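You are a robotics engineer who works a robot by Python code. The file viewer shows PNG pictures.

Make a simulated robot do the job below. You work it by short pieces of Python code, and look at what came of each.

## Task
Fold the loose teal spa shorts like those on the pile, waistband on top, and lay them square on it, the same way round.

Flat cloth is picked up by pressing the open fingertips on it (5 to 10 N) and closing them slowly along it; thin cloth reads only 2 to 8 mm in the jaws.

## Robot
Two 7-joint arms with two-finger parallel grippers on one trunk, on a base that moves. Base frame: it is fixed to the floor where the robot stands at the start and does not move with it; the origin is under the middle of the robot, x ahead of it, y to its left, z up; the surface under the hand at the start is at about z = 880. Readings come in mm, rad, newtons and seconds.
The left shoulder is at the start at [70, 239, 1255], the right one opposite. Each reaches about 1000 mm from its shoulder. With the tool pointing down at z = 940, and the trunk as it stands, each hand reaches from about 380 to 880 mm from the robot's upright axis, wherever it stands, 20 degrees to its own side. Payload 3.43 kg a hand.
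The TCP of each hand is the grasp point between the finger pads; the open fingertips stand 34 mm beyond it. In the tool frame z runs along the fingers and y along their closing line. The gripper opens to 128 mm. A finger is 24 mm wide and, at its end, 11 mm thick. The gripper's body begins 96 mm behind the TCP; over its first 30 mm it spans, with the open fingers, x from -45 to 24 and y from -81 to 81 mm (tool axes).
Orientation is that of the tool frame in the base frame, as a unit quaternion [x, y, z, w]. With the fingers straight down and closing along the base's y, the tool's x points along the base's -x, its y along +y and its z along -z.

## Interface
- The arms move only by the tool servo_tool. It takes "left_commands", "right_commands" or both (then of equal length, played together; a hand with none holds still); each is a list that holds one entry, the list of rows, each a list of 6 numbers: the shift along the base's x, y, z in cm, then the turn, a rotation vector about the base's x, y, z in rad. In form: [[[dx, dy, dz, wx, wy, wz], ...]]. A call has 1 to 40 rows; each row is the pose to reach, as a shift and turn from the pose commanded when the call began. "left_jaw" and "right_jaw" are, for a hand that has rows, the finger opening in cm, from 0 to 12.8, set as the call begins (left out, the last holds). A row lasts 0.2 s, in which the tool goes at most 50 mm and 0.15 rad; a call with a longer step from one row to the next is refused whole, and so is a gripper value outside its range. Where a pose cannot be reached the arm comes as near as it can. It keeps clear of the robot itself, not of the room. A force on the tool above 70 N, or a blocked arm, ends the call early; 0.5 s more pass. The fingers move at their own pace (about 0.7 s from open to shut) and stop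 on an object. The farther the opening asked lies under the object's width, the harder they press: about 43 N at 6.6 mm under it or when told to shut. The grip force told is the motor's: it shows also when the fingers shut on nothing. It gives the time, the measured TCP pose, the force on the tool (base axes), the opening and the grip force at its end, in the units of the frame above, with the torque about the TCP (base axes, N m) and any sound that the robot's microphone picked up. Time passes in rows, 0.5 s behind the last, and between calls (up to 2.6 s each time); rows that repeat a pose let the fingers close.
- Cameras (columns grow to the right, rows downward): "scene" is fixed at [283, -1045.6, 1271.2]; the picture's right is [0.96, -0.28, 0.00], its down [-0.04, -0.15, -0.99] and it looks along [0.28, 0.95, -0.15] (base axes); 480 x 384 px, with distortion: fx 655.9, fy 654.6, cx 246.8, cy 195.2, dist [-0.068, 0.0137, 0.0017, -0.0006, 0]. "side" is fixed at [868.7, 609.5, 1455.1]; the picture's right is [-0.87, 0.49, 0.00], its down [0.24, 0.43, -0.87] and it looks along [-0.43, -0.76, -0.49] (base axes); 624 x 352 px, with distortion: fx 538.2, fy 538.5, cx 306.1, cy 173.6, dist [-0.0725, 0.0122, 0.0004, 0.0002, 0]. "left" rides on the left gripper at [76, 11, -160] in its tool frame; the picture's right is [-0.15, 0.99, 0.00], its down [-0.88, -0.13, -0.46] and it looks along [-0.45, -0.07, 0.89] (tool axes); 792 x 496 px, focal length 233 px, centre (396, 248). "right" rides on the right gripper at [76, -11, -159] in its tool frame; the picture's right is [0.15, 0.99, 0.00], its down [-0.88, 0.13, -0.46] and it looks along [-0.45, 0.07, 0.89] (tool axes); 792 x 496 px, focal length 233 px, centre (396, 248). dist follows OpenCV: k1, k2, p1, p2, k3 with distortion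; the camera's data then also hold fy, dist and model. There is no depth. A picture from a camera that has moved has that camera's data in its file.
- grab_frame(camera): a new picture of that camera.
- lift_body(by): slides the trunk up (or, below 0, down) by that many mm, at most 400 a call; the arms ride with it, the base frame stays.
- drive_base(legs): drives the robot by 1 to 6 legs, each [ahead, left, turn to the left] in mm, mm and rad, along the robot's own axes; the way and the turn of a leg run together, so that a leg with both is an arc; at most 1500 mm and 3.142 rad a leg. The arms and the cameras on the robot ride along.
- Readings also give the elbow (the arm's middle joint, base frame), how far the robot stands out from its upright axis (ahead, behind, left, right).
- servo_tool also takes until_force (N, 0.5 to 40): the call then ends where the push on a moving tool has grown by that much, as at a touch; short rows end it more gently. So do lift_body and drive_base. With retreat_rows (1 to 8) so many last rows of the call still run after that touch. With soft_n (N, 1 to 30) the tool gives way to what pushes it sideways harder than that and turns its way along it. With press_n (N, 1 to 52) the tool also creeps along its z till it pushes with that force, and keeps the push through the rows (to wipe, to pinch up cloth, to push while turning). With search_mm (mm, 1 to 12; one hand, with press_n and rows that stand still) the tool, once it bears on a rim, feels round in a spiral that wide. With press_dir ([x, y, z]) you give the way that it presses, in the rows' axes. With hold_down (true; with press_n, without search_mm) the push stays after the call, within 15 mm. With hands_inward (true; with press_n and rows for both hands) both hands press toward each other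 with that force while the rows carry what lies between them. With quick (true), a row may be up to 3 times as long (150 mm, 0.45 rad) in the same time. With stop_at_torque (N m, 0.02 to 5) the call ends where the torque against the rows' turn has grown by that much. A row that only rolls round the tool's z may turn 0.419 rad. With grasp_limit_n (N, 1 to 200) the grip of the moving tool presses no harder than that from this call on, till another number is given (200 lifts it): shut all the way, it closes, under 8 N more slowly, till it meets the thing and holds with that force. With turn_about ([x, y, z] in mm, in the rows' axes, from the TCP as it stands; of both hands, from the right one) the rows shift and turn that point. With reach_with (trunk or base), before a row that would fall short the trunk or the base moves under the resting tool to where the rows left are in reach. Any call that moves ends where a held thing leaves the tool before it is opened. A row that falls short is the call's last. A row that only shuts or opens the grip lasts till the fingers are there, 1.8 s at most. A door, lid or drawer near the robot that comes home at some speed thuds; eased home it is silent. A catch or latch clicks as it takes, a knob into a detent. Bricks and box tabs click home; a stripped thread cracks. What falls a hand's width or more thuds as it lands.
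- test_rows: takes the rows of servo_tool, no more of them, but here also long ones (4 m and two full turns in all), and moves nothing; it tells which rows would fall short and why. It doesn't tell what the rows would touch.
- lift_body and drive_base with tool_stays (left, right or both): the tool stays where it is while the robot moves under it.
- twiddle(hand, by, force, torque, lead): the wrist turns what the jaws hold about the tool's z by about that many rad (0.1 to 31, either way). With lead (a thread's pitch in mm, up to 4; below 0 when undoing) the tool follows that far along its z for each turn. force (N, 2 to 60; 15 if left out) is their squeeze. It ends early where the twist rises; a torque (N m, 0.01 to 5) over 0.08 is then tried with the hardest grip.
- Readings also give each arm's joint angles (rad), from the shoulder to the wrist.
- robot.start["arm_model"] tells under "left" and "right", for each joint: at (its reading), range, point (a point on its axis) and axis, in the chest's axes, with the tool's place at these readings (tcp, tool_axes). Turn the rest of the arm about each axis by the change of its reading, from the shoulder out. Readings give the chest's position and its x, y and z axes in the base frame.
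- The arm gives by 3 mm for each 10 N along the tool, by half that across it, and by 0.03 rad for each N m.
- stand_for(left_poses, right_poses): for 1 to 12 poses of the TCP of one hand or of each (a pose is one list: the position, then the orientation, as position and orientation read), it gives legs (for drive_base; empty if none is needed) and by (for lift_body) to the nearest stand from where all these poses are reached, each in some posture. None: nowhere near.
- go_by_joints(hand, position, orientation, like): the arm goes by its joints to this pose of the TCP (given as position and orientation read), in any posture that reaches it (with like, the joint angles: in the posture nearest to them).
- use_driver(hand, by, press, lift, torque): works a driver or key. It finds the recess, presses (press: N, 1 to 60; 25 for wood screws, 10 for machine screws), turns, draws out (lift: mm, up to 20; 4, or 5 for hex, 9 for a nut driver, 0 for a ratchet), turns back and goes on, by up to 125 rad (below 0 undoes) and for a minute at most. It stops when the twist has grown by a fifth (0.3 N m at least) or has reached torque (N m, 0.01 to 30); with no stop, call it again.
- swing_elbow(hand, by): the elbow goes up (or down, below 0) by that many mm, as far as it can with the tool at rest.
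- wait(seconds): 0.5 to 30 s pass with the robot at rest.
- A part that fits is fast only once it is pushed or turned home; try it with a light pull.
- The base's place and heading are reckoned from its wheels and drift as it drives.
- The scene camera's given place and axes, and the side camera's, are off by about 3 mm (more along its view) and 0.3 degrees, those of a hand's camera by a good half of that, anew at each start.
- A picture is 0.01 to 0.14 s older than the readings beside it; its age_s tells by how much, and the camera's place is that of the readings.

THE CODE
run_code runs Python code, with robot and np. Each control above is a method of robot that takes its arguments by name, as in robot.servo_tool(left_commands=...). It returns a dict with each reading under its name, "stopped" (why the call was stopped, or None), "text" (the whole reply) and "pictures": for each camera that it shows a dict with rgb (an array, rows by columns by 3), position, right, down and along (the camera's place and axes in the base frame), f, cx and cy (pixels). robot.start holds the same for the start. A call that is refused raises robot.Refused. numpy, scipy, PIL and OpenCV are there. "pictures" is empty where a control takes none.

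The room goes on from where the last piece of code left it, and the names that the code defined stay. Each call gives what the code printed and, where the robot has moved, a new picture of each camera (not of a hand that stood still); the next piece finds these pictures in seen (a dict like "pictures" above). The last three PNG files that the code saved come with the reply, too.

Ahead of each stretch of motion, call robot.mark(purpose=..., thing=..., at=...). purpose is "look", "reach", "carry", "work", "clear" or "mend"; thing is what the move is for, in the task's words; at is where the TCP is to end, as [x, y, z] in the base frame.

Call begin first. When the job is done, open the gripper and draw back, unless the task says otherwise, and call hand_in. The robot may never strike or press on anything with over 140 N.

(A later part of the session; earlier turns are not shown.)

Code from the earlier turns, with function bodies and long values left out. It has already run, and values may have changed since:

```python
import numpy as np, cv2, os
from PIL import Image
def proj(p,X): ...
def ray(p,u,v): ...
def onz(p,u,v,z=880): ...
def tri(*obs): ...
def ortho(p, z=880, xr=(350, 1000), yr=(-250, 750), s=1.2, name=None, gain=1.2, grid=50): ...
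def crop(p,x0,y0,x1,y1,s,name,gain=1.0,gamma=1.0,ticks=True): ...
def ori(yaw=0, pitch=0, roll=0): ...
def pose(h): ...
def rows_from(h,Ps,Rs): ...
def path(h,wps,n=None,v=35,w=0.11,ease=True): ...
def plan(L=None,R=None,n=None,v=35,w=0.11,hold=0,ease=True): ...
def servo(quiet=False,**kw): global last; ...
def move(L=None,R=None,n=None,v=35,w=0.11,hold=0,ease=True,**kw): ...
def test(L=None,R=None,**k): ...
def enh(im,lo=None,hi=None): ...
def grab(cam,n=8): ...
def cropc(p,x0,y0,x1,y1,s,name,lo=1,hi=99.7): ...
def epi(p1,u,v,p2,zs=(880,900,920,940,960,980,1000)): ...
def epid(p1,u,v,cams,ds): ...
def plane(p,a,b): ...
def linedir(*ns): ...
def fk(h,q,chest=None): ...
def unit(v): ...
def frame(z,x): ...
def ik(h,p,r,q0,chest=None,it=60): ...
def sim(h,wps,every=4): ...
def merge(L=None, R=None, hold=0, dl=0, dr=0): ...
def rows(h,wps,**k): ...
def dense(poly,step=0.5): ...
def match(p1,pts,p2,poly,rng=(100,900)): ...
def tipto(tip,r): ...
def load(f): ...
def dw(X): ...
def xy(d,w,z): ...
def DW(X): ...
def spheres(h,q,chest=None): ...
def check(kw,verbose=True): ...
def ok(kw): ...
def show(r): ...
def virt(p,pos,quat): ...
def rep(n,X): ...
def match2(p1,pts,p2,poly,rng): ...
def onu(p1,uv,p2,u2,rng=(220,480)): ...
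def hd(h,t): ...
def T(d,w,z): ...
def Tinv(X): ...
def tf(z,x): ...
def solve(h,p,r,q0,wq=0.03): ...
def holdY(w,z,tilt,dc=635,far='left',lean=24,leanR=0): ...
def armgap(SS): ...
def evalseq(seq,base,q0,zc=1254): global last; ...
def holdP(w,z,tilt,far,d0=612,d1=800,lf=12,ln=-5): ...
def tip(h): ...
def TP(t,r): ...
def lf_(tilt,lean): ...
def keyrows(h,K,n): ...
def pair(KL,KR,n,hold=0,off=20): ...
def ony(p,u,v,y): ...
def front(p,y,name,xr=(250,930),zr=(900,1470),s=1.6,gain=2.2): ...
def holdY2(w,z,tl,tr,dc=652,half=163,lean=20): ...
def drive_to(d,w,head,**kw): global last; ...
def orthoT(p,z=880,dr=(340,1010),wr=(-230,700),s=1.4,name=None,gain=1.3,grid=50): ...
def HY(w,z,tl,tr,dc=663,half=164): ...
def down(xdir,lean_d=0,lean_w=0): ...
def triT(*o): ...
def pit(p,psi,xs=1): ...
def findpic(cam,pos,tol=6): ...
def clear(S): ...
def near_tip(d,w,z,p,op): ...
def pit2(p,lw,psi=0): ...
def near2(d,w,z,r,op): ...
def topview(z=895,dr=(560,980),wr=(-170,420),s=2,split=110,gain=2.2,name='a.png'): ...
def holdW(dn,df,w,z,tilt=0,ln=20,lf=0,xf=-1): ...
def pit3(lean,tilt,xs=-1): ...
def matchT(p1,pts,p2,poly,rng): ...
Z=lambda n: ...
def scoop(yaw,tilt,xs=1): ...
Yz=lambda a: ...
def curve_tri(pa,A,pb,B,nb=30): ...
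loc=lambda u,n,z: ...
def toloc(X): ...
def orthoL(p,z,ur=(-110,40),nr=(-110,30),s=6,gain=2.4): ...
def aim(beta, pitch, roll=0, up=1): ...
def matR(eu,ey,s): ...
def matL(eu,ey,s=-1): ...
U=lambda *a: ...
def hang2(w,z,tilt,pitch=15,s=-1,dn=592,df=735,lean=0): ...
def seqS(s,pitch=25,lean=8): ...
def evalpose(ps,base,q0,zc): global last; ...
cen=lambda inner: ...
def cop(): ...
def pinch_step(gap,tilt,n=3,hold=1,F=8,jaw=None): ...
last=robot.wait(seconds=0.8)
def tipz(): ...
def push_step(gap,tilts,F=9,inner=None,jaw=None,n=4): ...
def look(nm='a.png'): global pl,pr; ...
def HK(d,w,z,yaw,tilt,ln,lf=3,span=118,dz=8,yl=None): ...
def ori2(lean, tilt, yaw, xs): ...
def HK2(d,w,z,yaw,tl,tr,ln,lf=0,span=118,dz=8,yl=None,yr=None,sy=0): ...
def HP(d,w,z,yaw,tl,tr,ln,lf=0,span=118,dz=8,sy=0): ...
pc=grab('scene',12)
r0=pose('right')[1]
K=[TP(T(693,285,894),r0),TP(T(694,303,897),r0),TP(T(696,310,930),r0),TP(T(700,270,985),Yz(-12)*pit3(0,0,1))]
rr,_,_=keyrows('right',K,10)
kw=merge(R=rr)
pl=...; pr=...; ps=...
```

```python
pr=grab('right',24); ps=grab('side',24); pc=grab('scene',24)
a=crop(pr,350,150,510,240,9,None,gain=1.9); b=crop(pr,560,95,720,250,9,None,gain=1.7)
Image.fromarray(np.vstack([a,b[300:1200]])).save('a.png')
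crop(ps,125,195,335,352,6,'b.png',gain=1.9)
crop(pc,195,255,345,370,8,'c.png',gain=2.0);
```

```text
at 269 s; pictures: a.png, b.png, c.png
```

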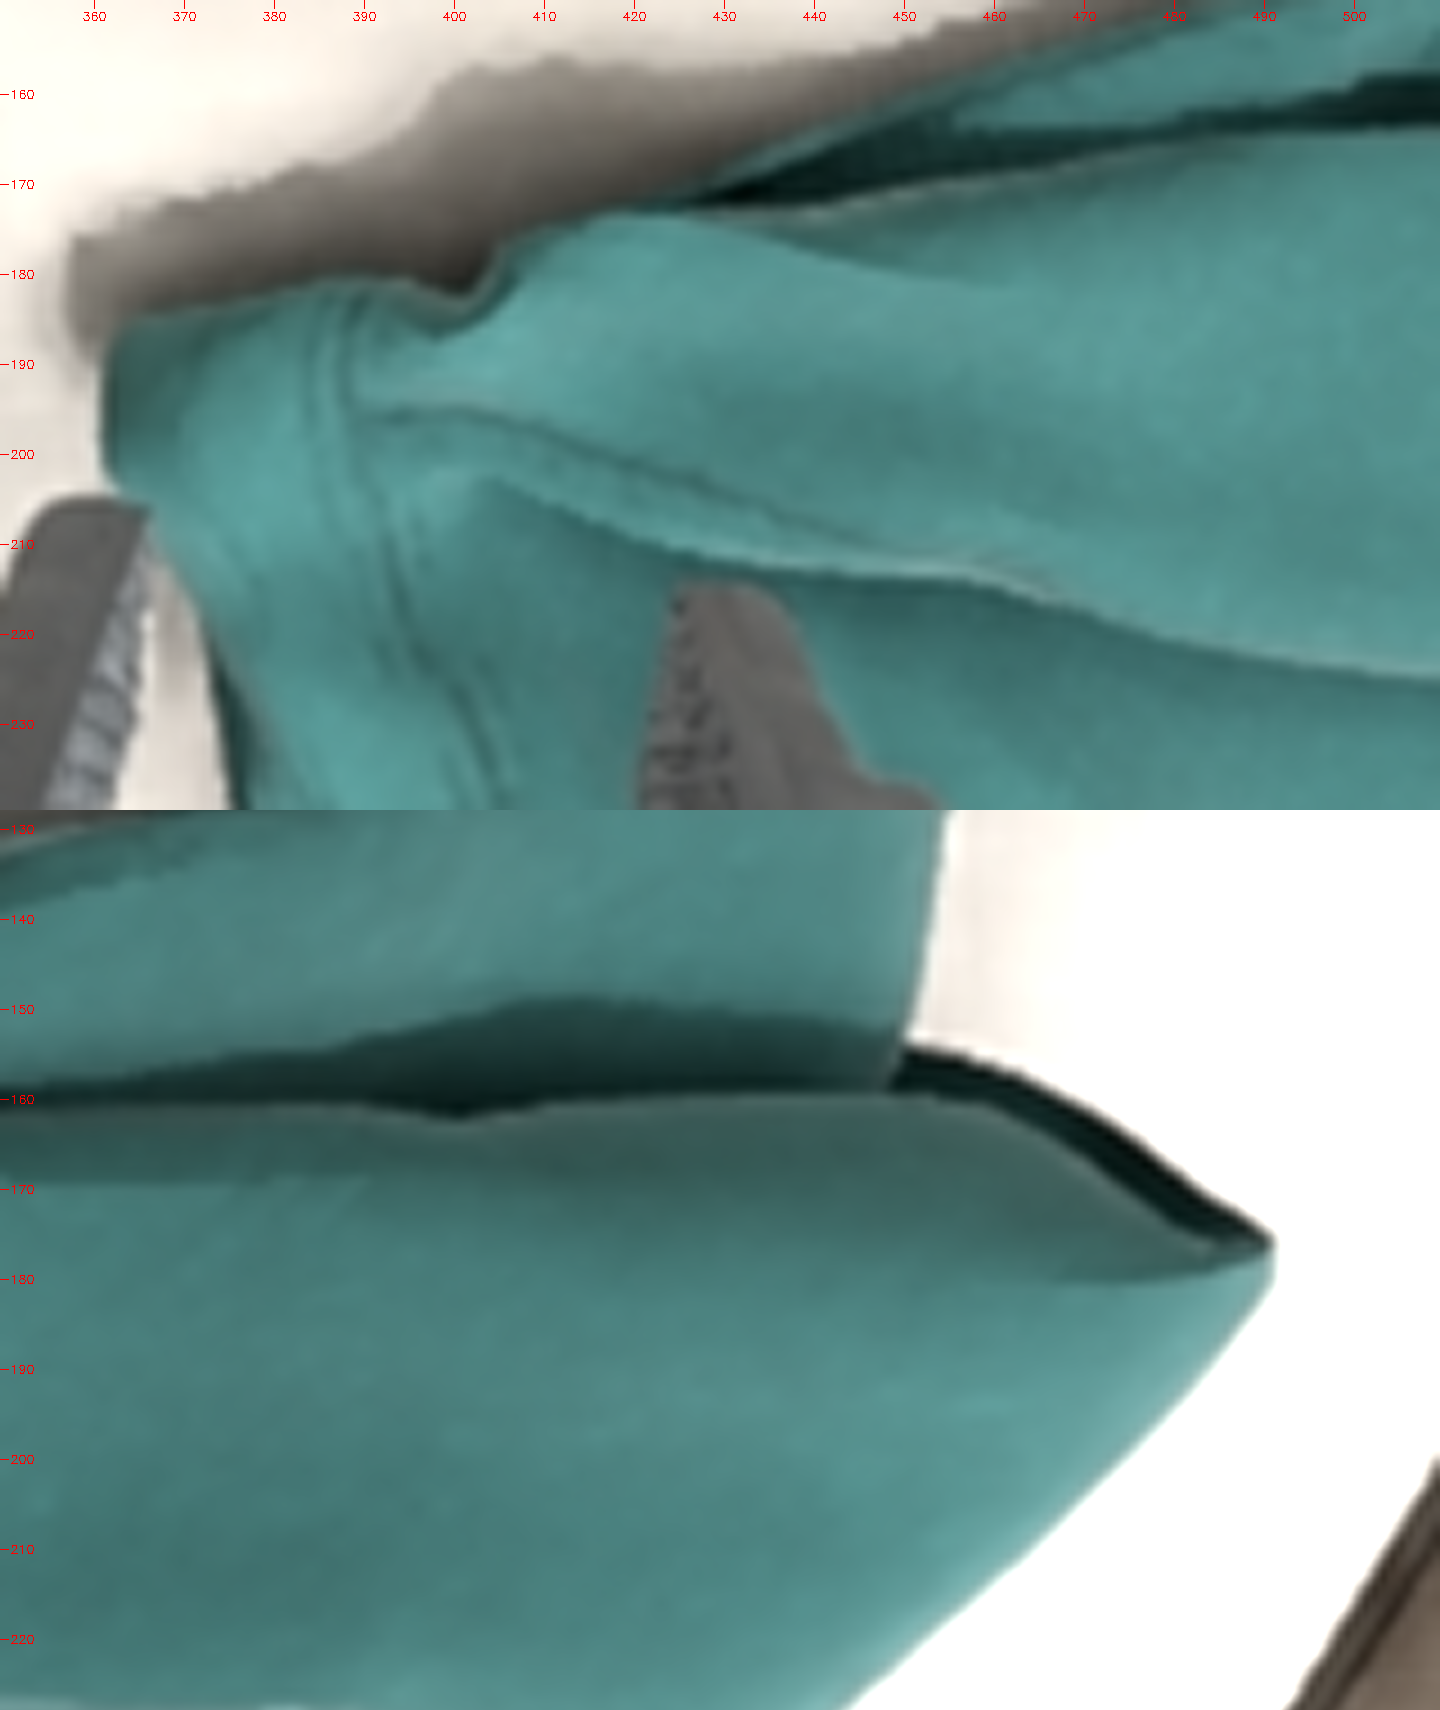

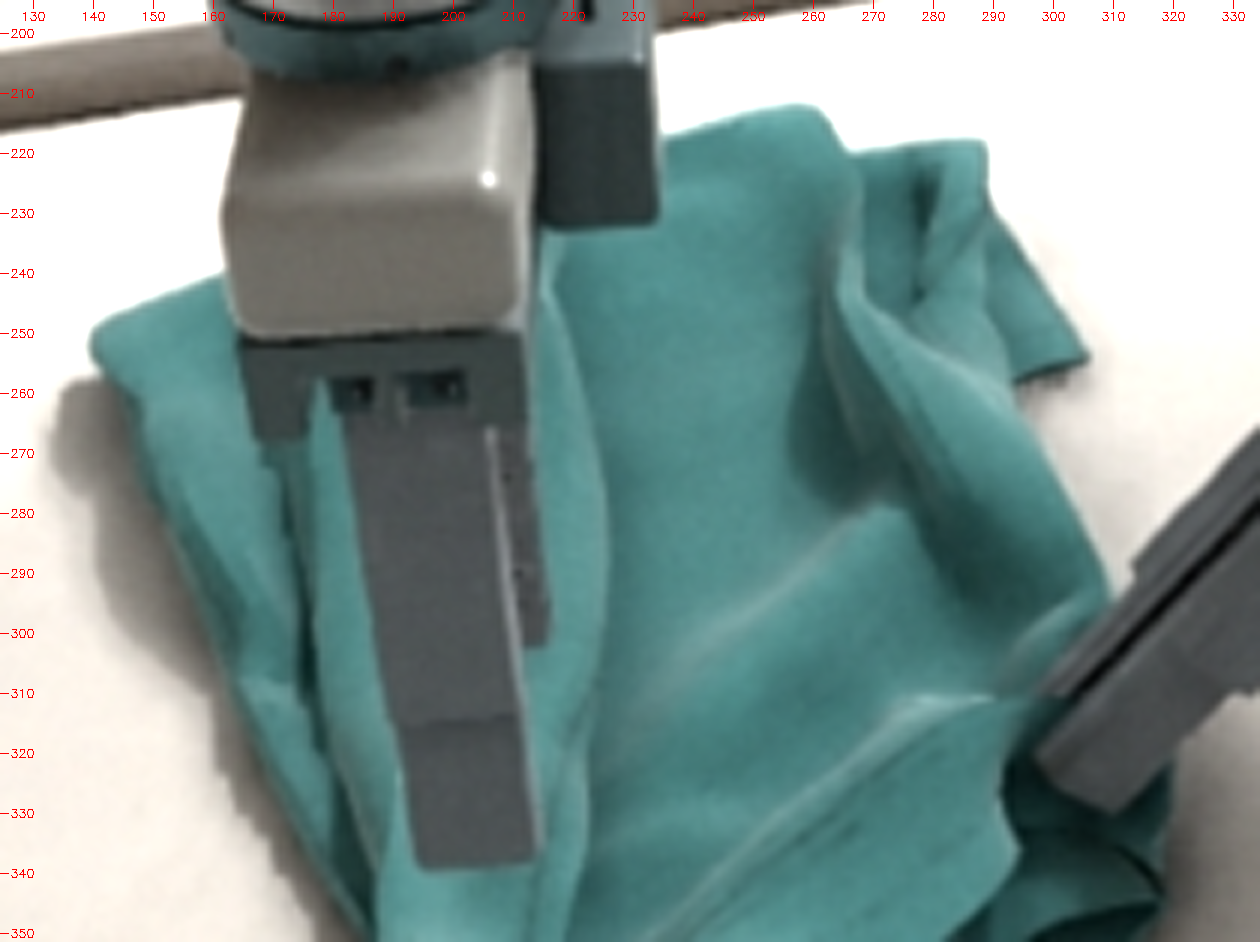

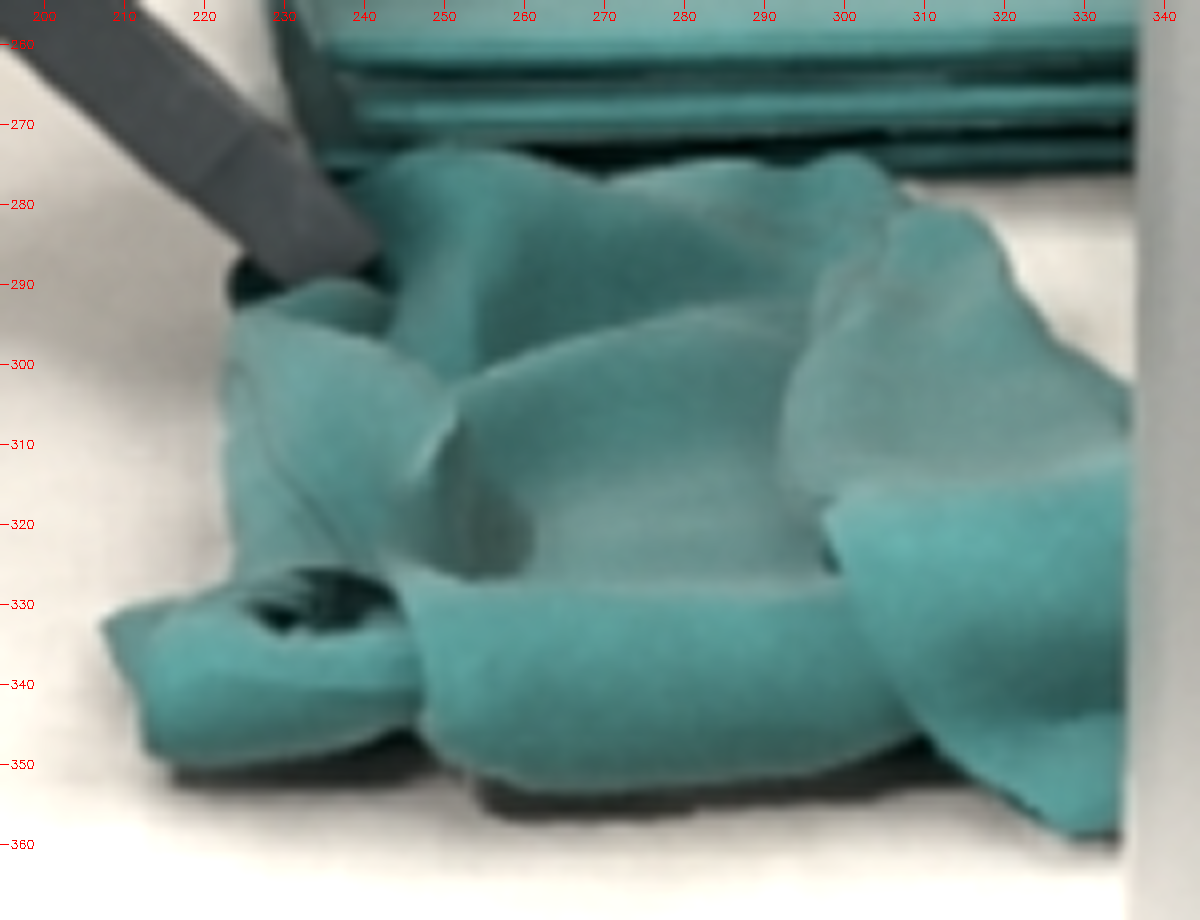

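```python
def ray_at(p,u,v,z):
    # point of a pixel ray at height z, table frame
    from scipy.optimize import least_squares
    f=lambda x:proj(p,T(x[0],x[1],z)[None])[0]-[u,v]
    return least_squares(f,[650,150]).x.round(1)
edge_r=[(403,202),(420,209.5),(440,212.5),(460,214),(480,221),(510,225),(550,227.5),(595,229),(620,236),(641,236)]
def overlay(p,pts,x0,y0,x1,y1,s,gain):
    im=crop(p,x0,y0,x1,y1,s,None,gain=gain).copy()
    for X,c in pts:
        uv=proj(p,np.array(X)); q=((uv-[x0,y0]+0.5)*s).astype(np.int32)
        cv2.polylines(im,[q],False,c,1)
        for k in q: cv2.circle(im,tuple(int(t) for t in k),3,c,-1)
    return im
cur=[([T(*ray_at(pr,u,v,z),z) for u,v in edge_r],c) for z,c in((890,(255,0,0)),(900,(255,255,0)),(910,(0,0,255)),(920,(255,0,255)))]
for X,c in cur: print([Tinv(x).round().tolist() for x in X])
pl=grab('left',16)
Image.fromarray(overlay(pc,cur,255,260,345,345,11,2.0)).save('a.png')
Image.fromarray(overlay(pl,cur,150,210,380,310,6,2.0)).save('b.png')
Image.fromarray(overlay(ps,cur,170,215,280,352,7,1.9)).save('c.png')
```

```text
[[694.0, 260.0, 890.0], [683.0, 239.0, 890.0], [678.0, 213.0, 890.0], [674.0, 187.0, 890.0], [663.0, 161.0, 890.0], [655.0, 121.0, 890.0], [648.0, 67.0, 890.0], [642.0, 7.0, 890.0], [630.0, -29.0, 890.0], [628.0, -58.0, 890.0]]
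[[697.0, 260.0, 900.0], [687.0, 239.0, 900.0], [681.0, 215.0, 900.0], [678.0, 190.0, 900.0], [667.0, 164.0, 900.0], [659.0, 126.0, 900.0], [653.0, 74.0, 900.0], [647.0, 16.0, 900.0], [635.0, -19.0, 900.0], [634.0, -46.0, 900.0]]
[[700.0, 260.0, 910.0], [690.0, 240.0, 910.0], [685.0, 217.0, 910.0], [681.0, 193.0, 910.0], [671.0, 168.0, 910.0], [664.0, 131.0, 910.0], [657.0, 81.0, 910.0], [652.0, 25.0, 910.0], [640.0, -9.0, 910.0], [639.0, -35.0, 910.0]]
[[703.0, 260.0, 920.0], [693.0, 241.0, 920.0], [688.0, 218.0, 920.0], [685.0, 195.0, 920.0], [675.0, 171.0, 920.0], [668.0, 136.0, 920.0], [662.0, 88.0, 920.0], [656.0, 34.0, 920.0], [645.0, 1.0, 920.0], [644.0, -24.0, 920.0]]
at 269 s; pictures: a.png, b.png, c.png
```

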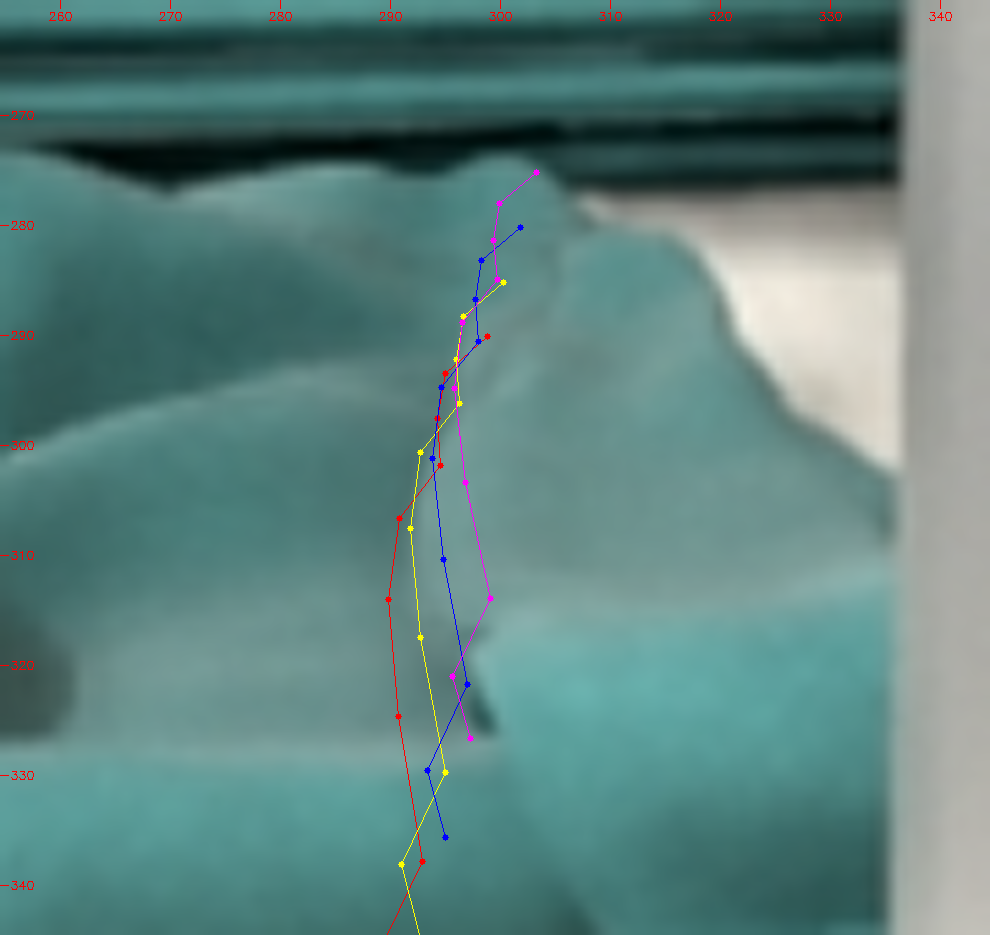

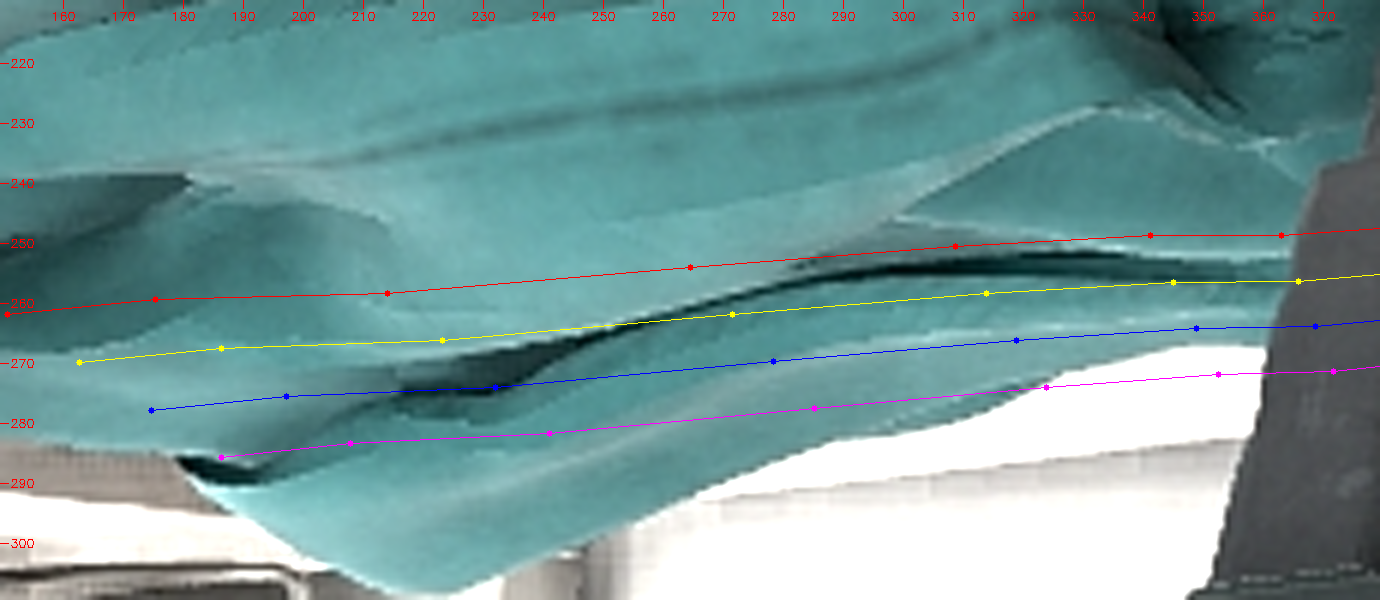

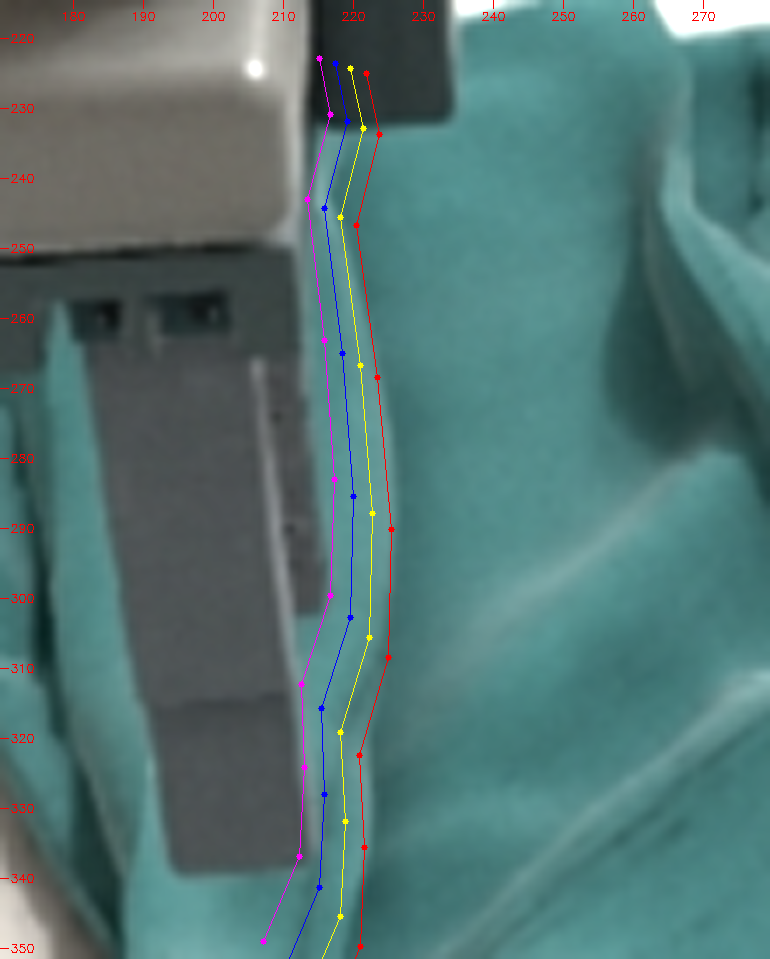

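```python
RF=Yz(-90)*pit3(0,1.5,1)
K=[TP(T(688,200,972),Yz(-55)*pit3(0,1,1)),TP(T(678,152,922),RF)]
rr,_,_=keyrows('right',K,12)
kw=merge(R=rr)
if ok(kw):
    robot.mark(purpose='reach',thing='side flap of the teal spa shorts',at=K[-1][0].round().tolist())
    servo(**kw)
    print(Tinv(tip('right')))
    pr=grab('right',16); pl=grab('left',12); ps=grab('side',12)
    crop(pr,220,40,600,320,3.5,'a.png',gain=1.8)
    orthoT(pr,z=900,dr=(520,820),wr=(-100,320),s=2.8,name='b.png',gain=1.8)
    crop(pl,220,200,400,320,7,'c.png',gain=2.0)
```

```text
rows 12 arm-arm 92 at 11 ik err {'left': 0, 'right': np.float64(0.0)} {'left': [1.47, 0.01, -2.26, 2.07, -2.71, 1.56, -0.83], 'right': [1.38, 0.51, -1.68, 1.58, -1.77, 1.36, 2.83]}
every row is in reach
t 271.9 stopped None
left [577.5, 122.5, 928.9] [0.067, 0.917, -0.027, 0.391] F [0.4, 0.0, -1.4] w 3.6 42.7 elbow [565.0, 383.0, 1277.0] q [1.466, 0.007, -2.257, 2.07, -2.705, 1.555, -0.826]
right [694.3, 16.6, 956.0] [-0.635, 0.773, -0.011, 0.007] F [0.8, 0.7, 1.1] w 50.2 0.0 elbow [496.0, -253.0, 1267.0] q [1.386, 0.511, -1.684, 1.593, -1.77, 1.367, 2.838]
[678.46789617 152.21828236 922.01154933]
at 272 s; pictures: scene, right, side, a.png, b.png, c.png
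```

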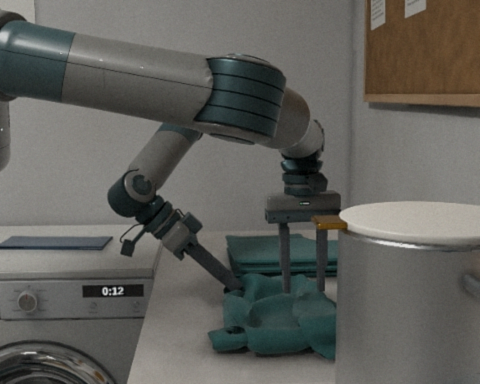

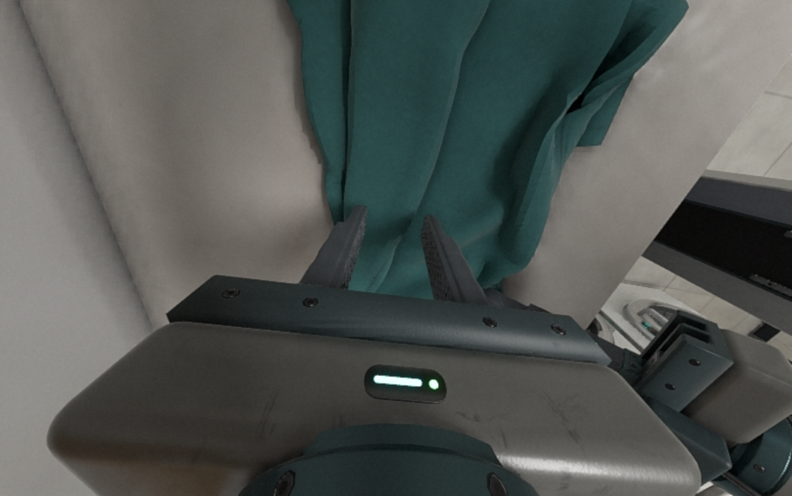

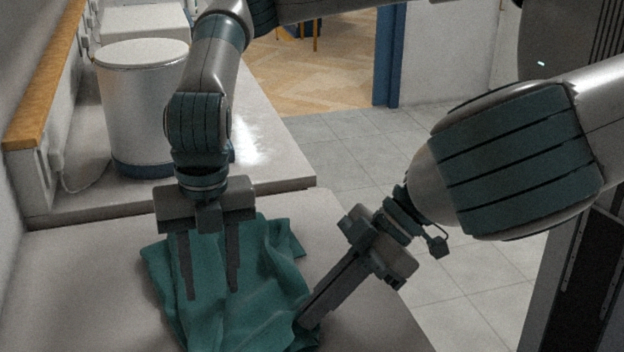

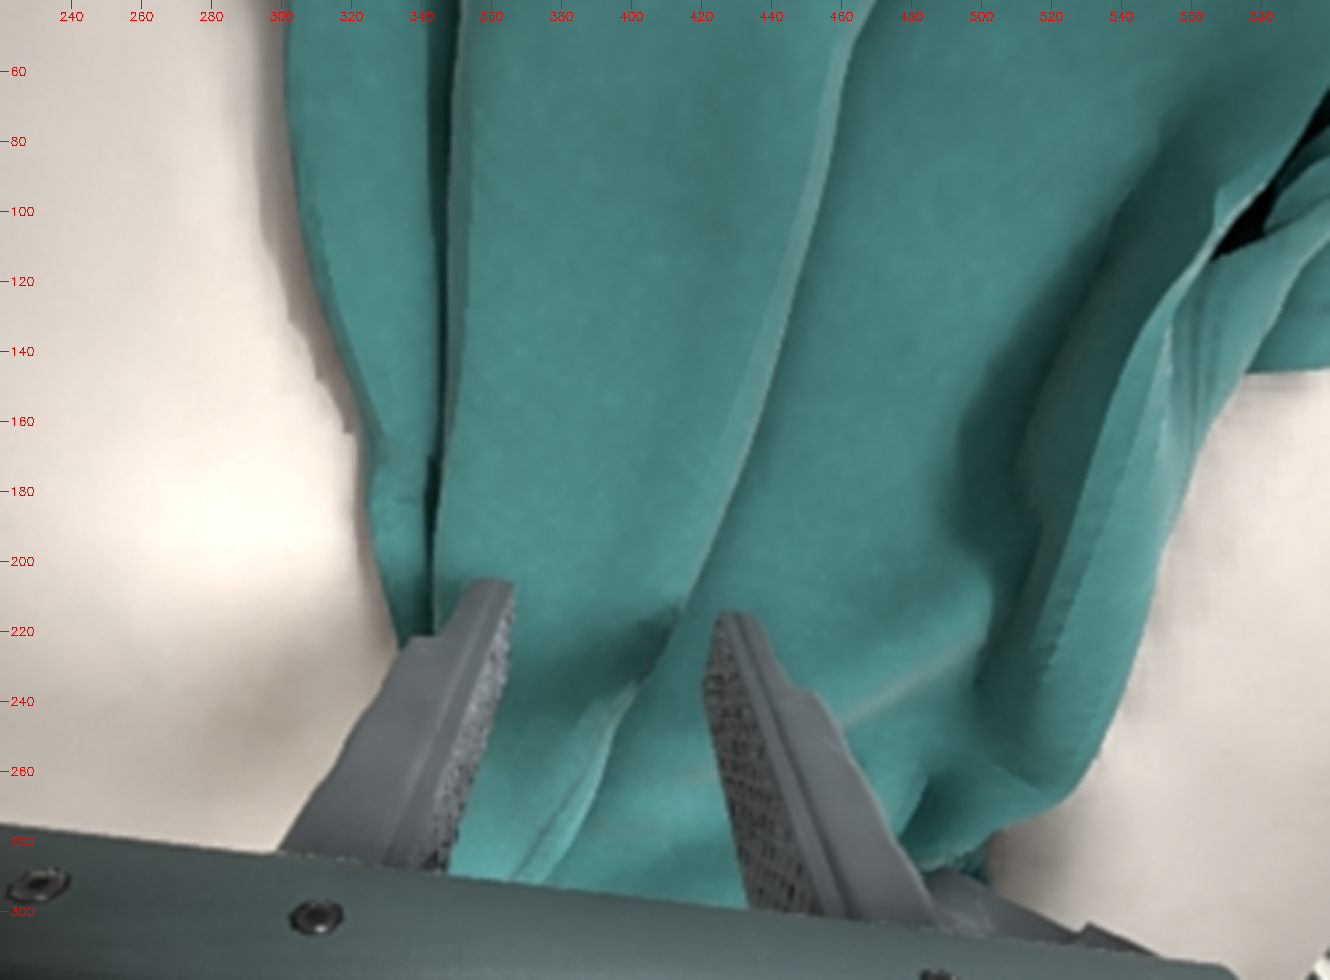

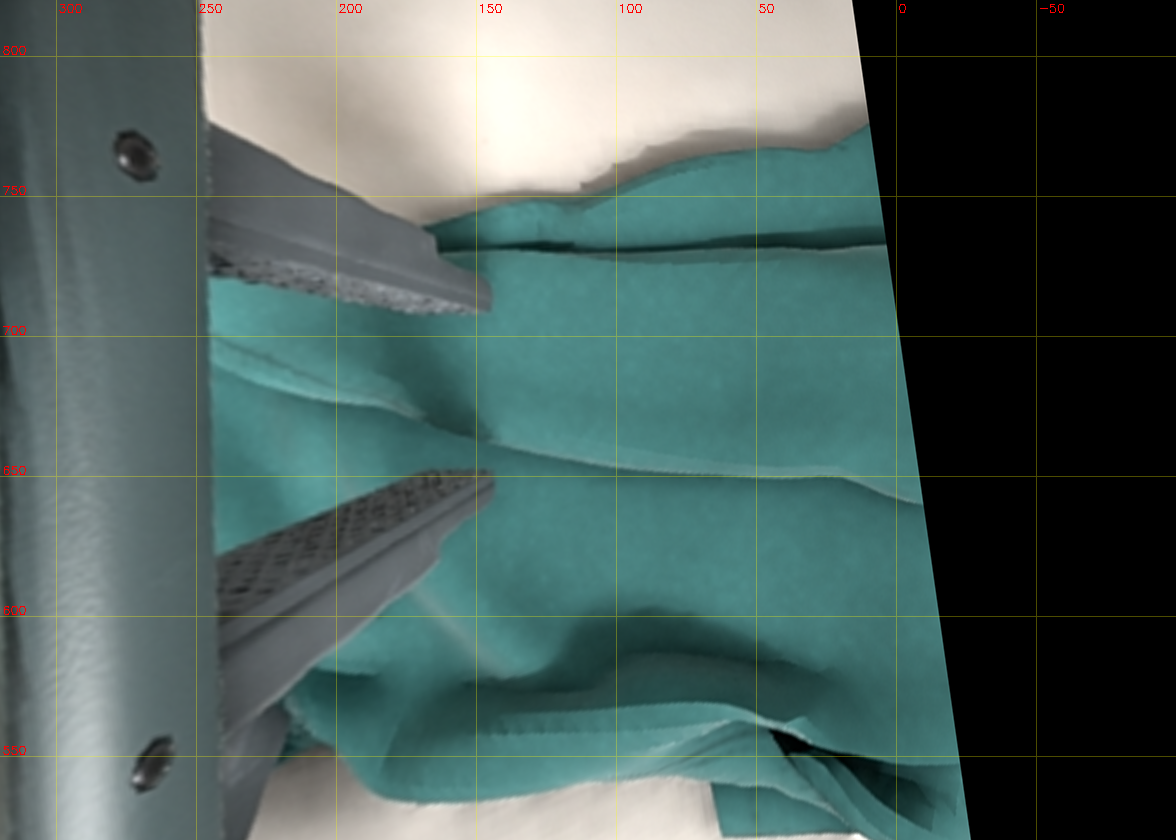

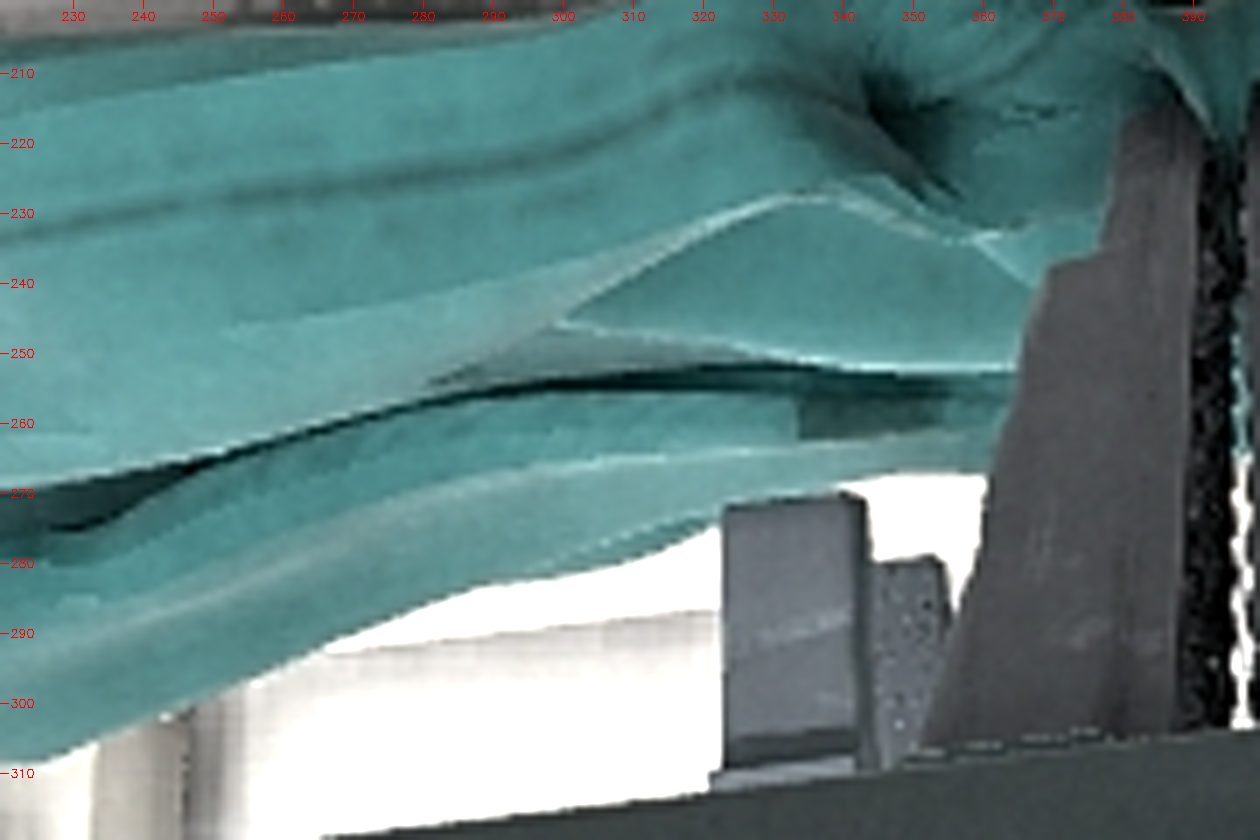

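```python
kw=plan(R=[TP(T(678,152,886),RF)],n=7,ease=False)
robot.mark(purpose='reach',thing='side flap of the teal spa shorts',at=T(678,152,924).round().tolist())
servo(**kw,until_force=5)
def tipsT(h):
    p,r=pose(h); g=last[h+'_gripper_width']/2
    print(h,[Tinv(p+r.apply([x,y,34])).round(1).tolist() for y in(-g-11,-g,g,g+11) for x in(0,)],'F',np.array(last[h+'_force']),'M',last[h+'_ft_torque'])
tipsT('right')
pr=grab('right',12); pl=grab('left',12)
crop(pr,280,100,520,300,5,'a.png',gain=2.0)
crop(pl,220,200,400,320,7,'b.png',gain=2.0);
```

```text
t 273.8 stopped None
left [577.4, 122.4, 929.0] [0.067, 0.917, -0.027, 0.391] F [0.7, 0.1, -1.3] w 3.6 43.1 elbow [565.0, 383.0, 1277.0] q [1.466, 0.007, -2.257, 2.07, -2.705, 1.555, -0.826]
right [693.6, 16.3, 920.8] [-0.632, 0.775, -0.011, 0.006] F [0.1, -0.4, 3.2] w 50.2 0.9 elbow [494.0, -248.0, 1246.0] q [1.335, 0.497, -1.696, 1.555, -1.81, 1.326, 2.833]
right [[713.9, 151.5, 887.7], [702.9, 151.6, 887.4], [652.7, 151.9, 886.2], [641.7, 151.9, 885.9]] F [ 0.1 -0.4  3.2] M [-0.01, 0.02, 0.01]
at 274 s; pictures: scene, right, side, a.png, b.png
```

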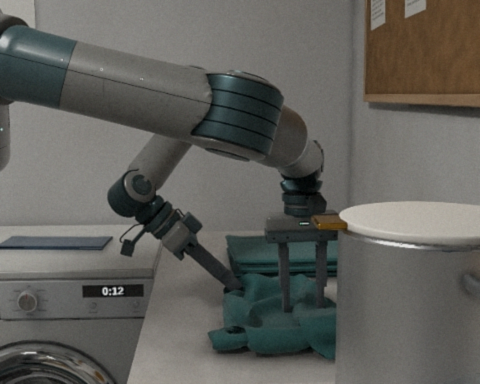

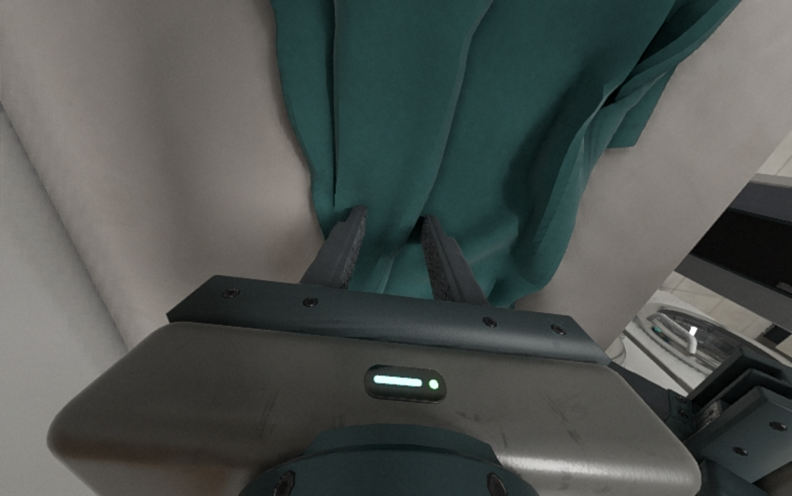

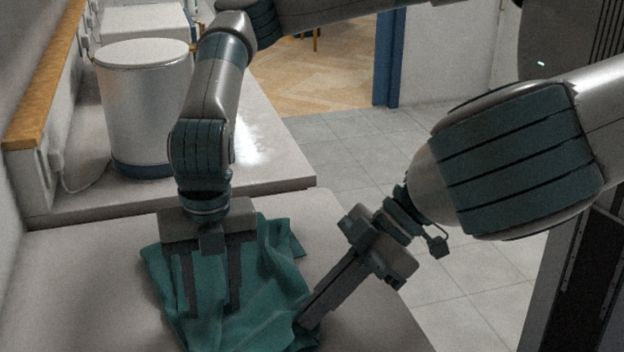

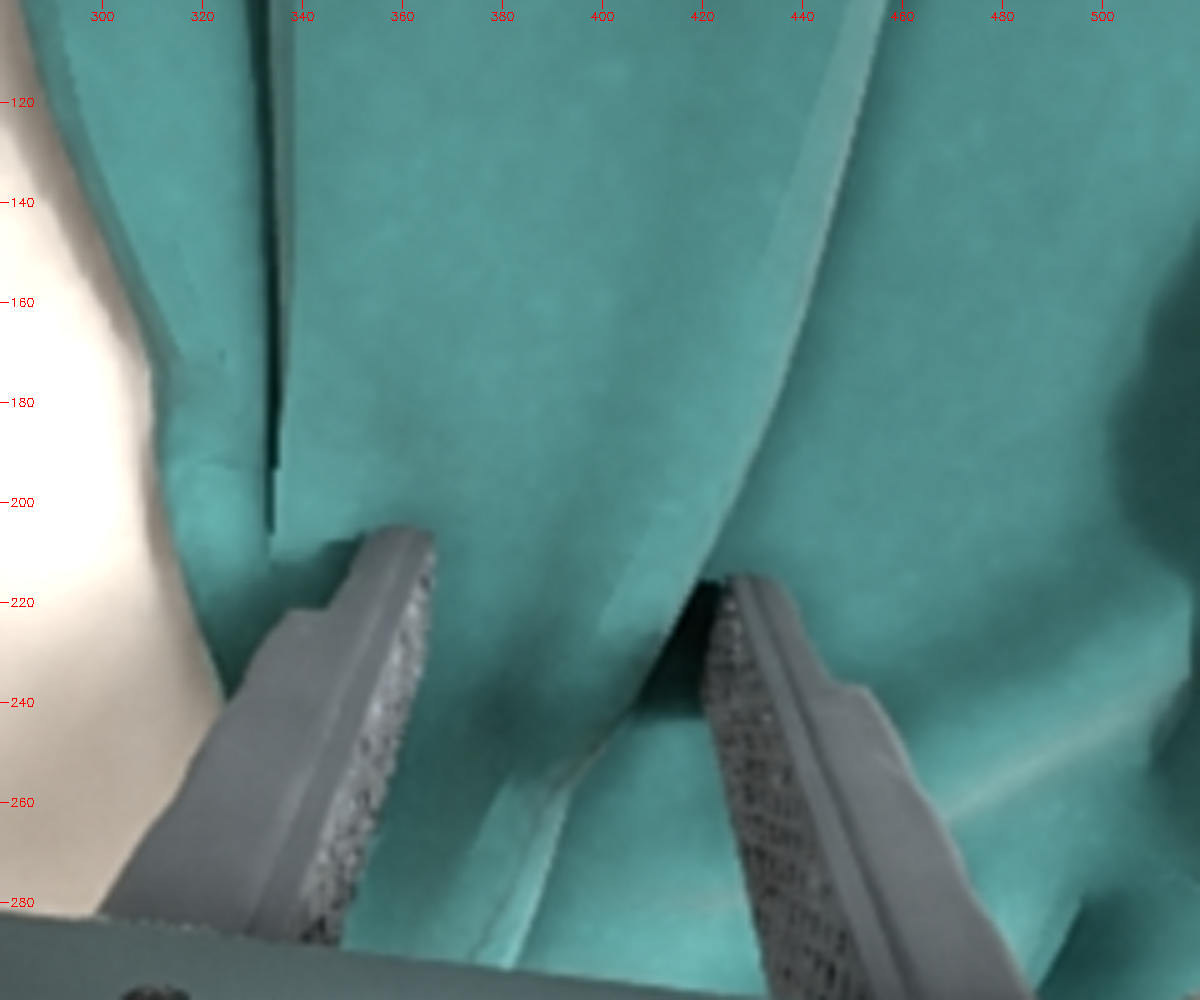

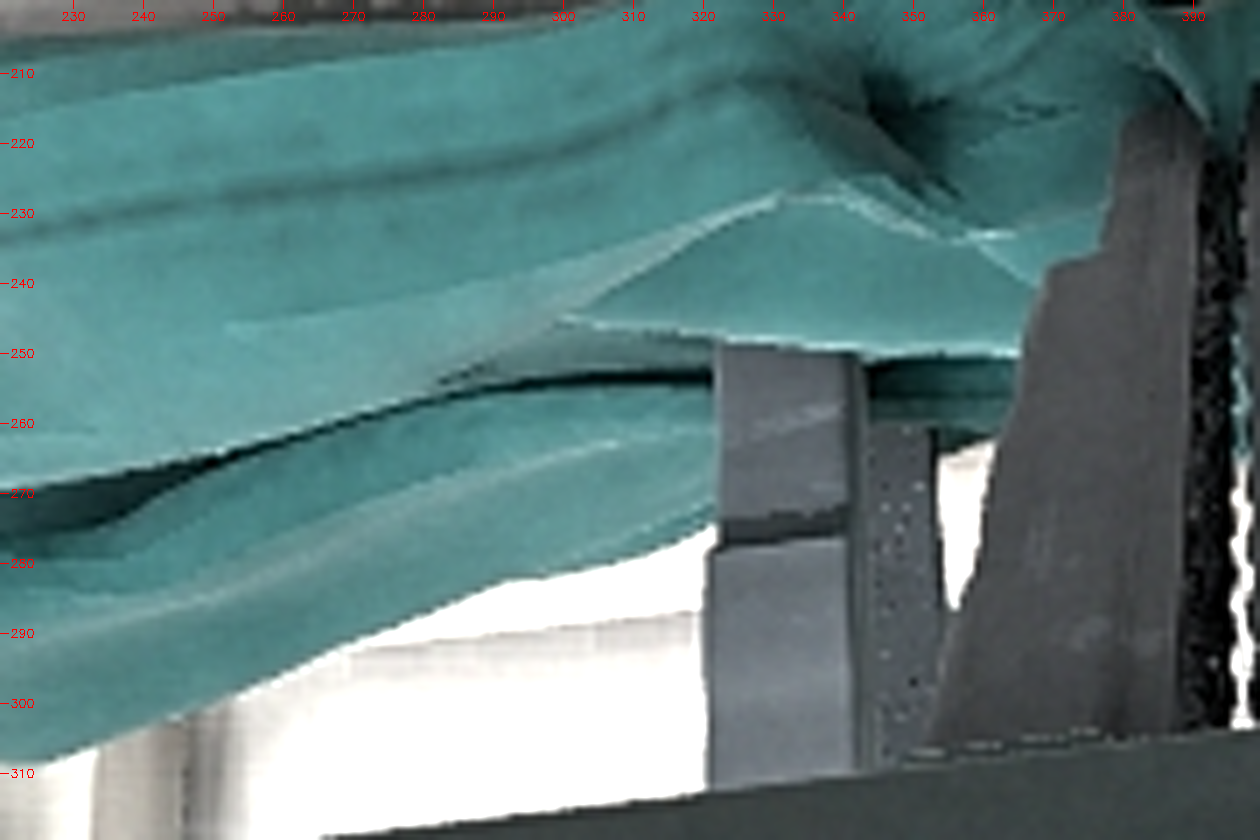

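```python
R1=Yz(-90)*pit3(0,-2,1)
kw=plan(R=[TP(T(690,152,887.0),R1)],n=2,ease=False)
robot.mark(purpose='mend',thing='side flap of the teal spa shorts',at=T(690,152,921).round().tolist())
servo(**kw,right_jaw=2.6)
tipsT('right')
pr=grab('right',12); ps=grab('side',12)
crop(pr,280,100,520,300,5,'a.png',gain=2.0)
crop(ps,150,250,290,352,7,'b.png',gain=2.0);
```

```text
t 274.5 stopped None
left [577.5, 122.5, 928.8] [0.067, 0.917, -0.027, 0.391] F [0.6, 0.2, -1.7] w 3.6 42.7 elbow [565.0, 383.0, 1277.0] q [1.466, 0.007, -2.257, 2.07, -2.705, 1.553, -0.826]
right [707.2, 13.5, 921.2] [-0.633, 0.774, 0.014, -0.01] F [-0.5, 0.1, 1.8] w 26.2 0.6 elbow [499.0, -238.0, 1245.0] q [1.333, 0.473, -1.677, 1.449, -1.73, 1.344, 2.73]
right [[713.8, 151.8, 886.4], [702.8, 151.9, 886.8], [676.6, 151.9, 887.7], [665.6, 152.0, 888.0]] F [-0.5  0.1  1.8] M [-0.02, 0.1, -0.02]
at 275 s; pictures: scene, right, side, a.png, b.png
```

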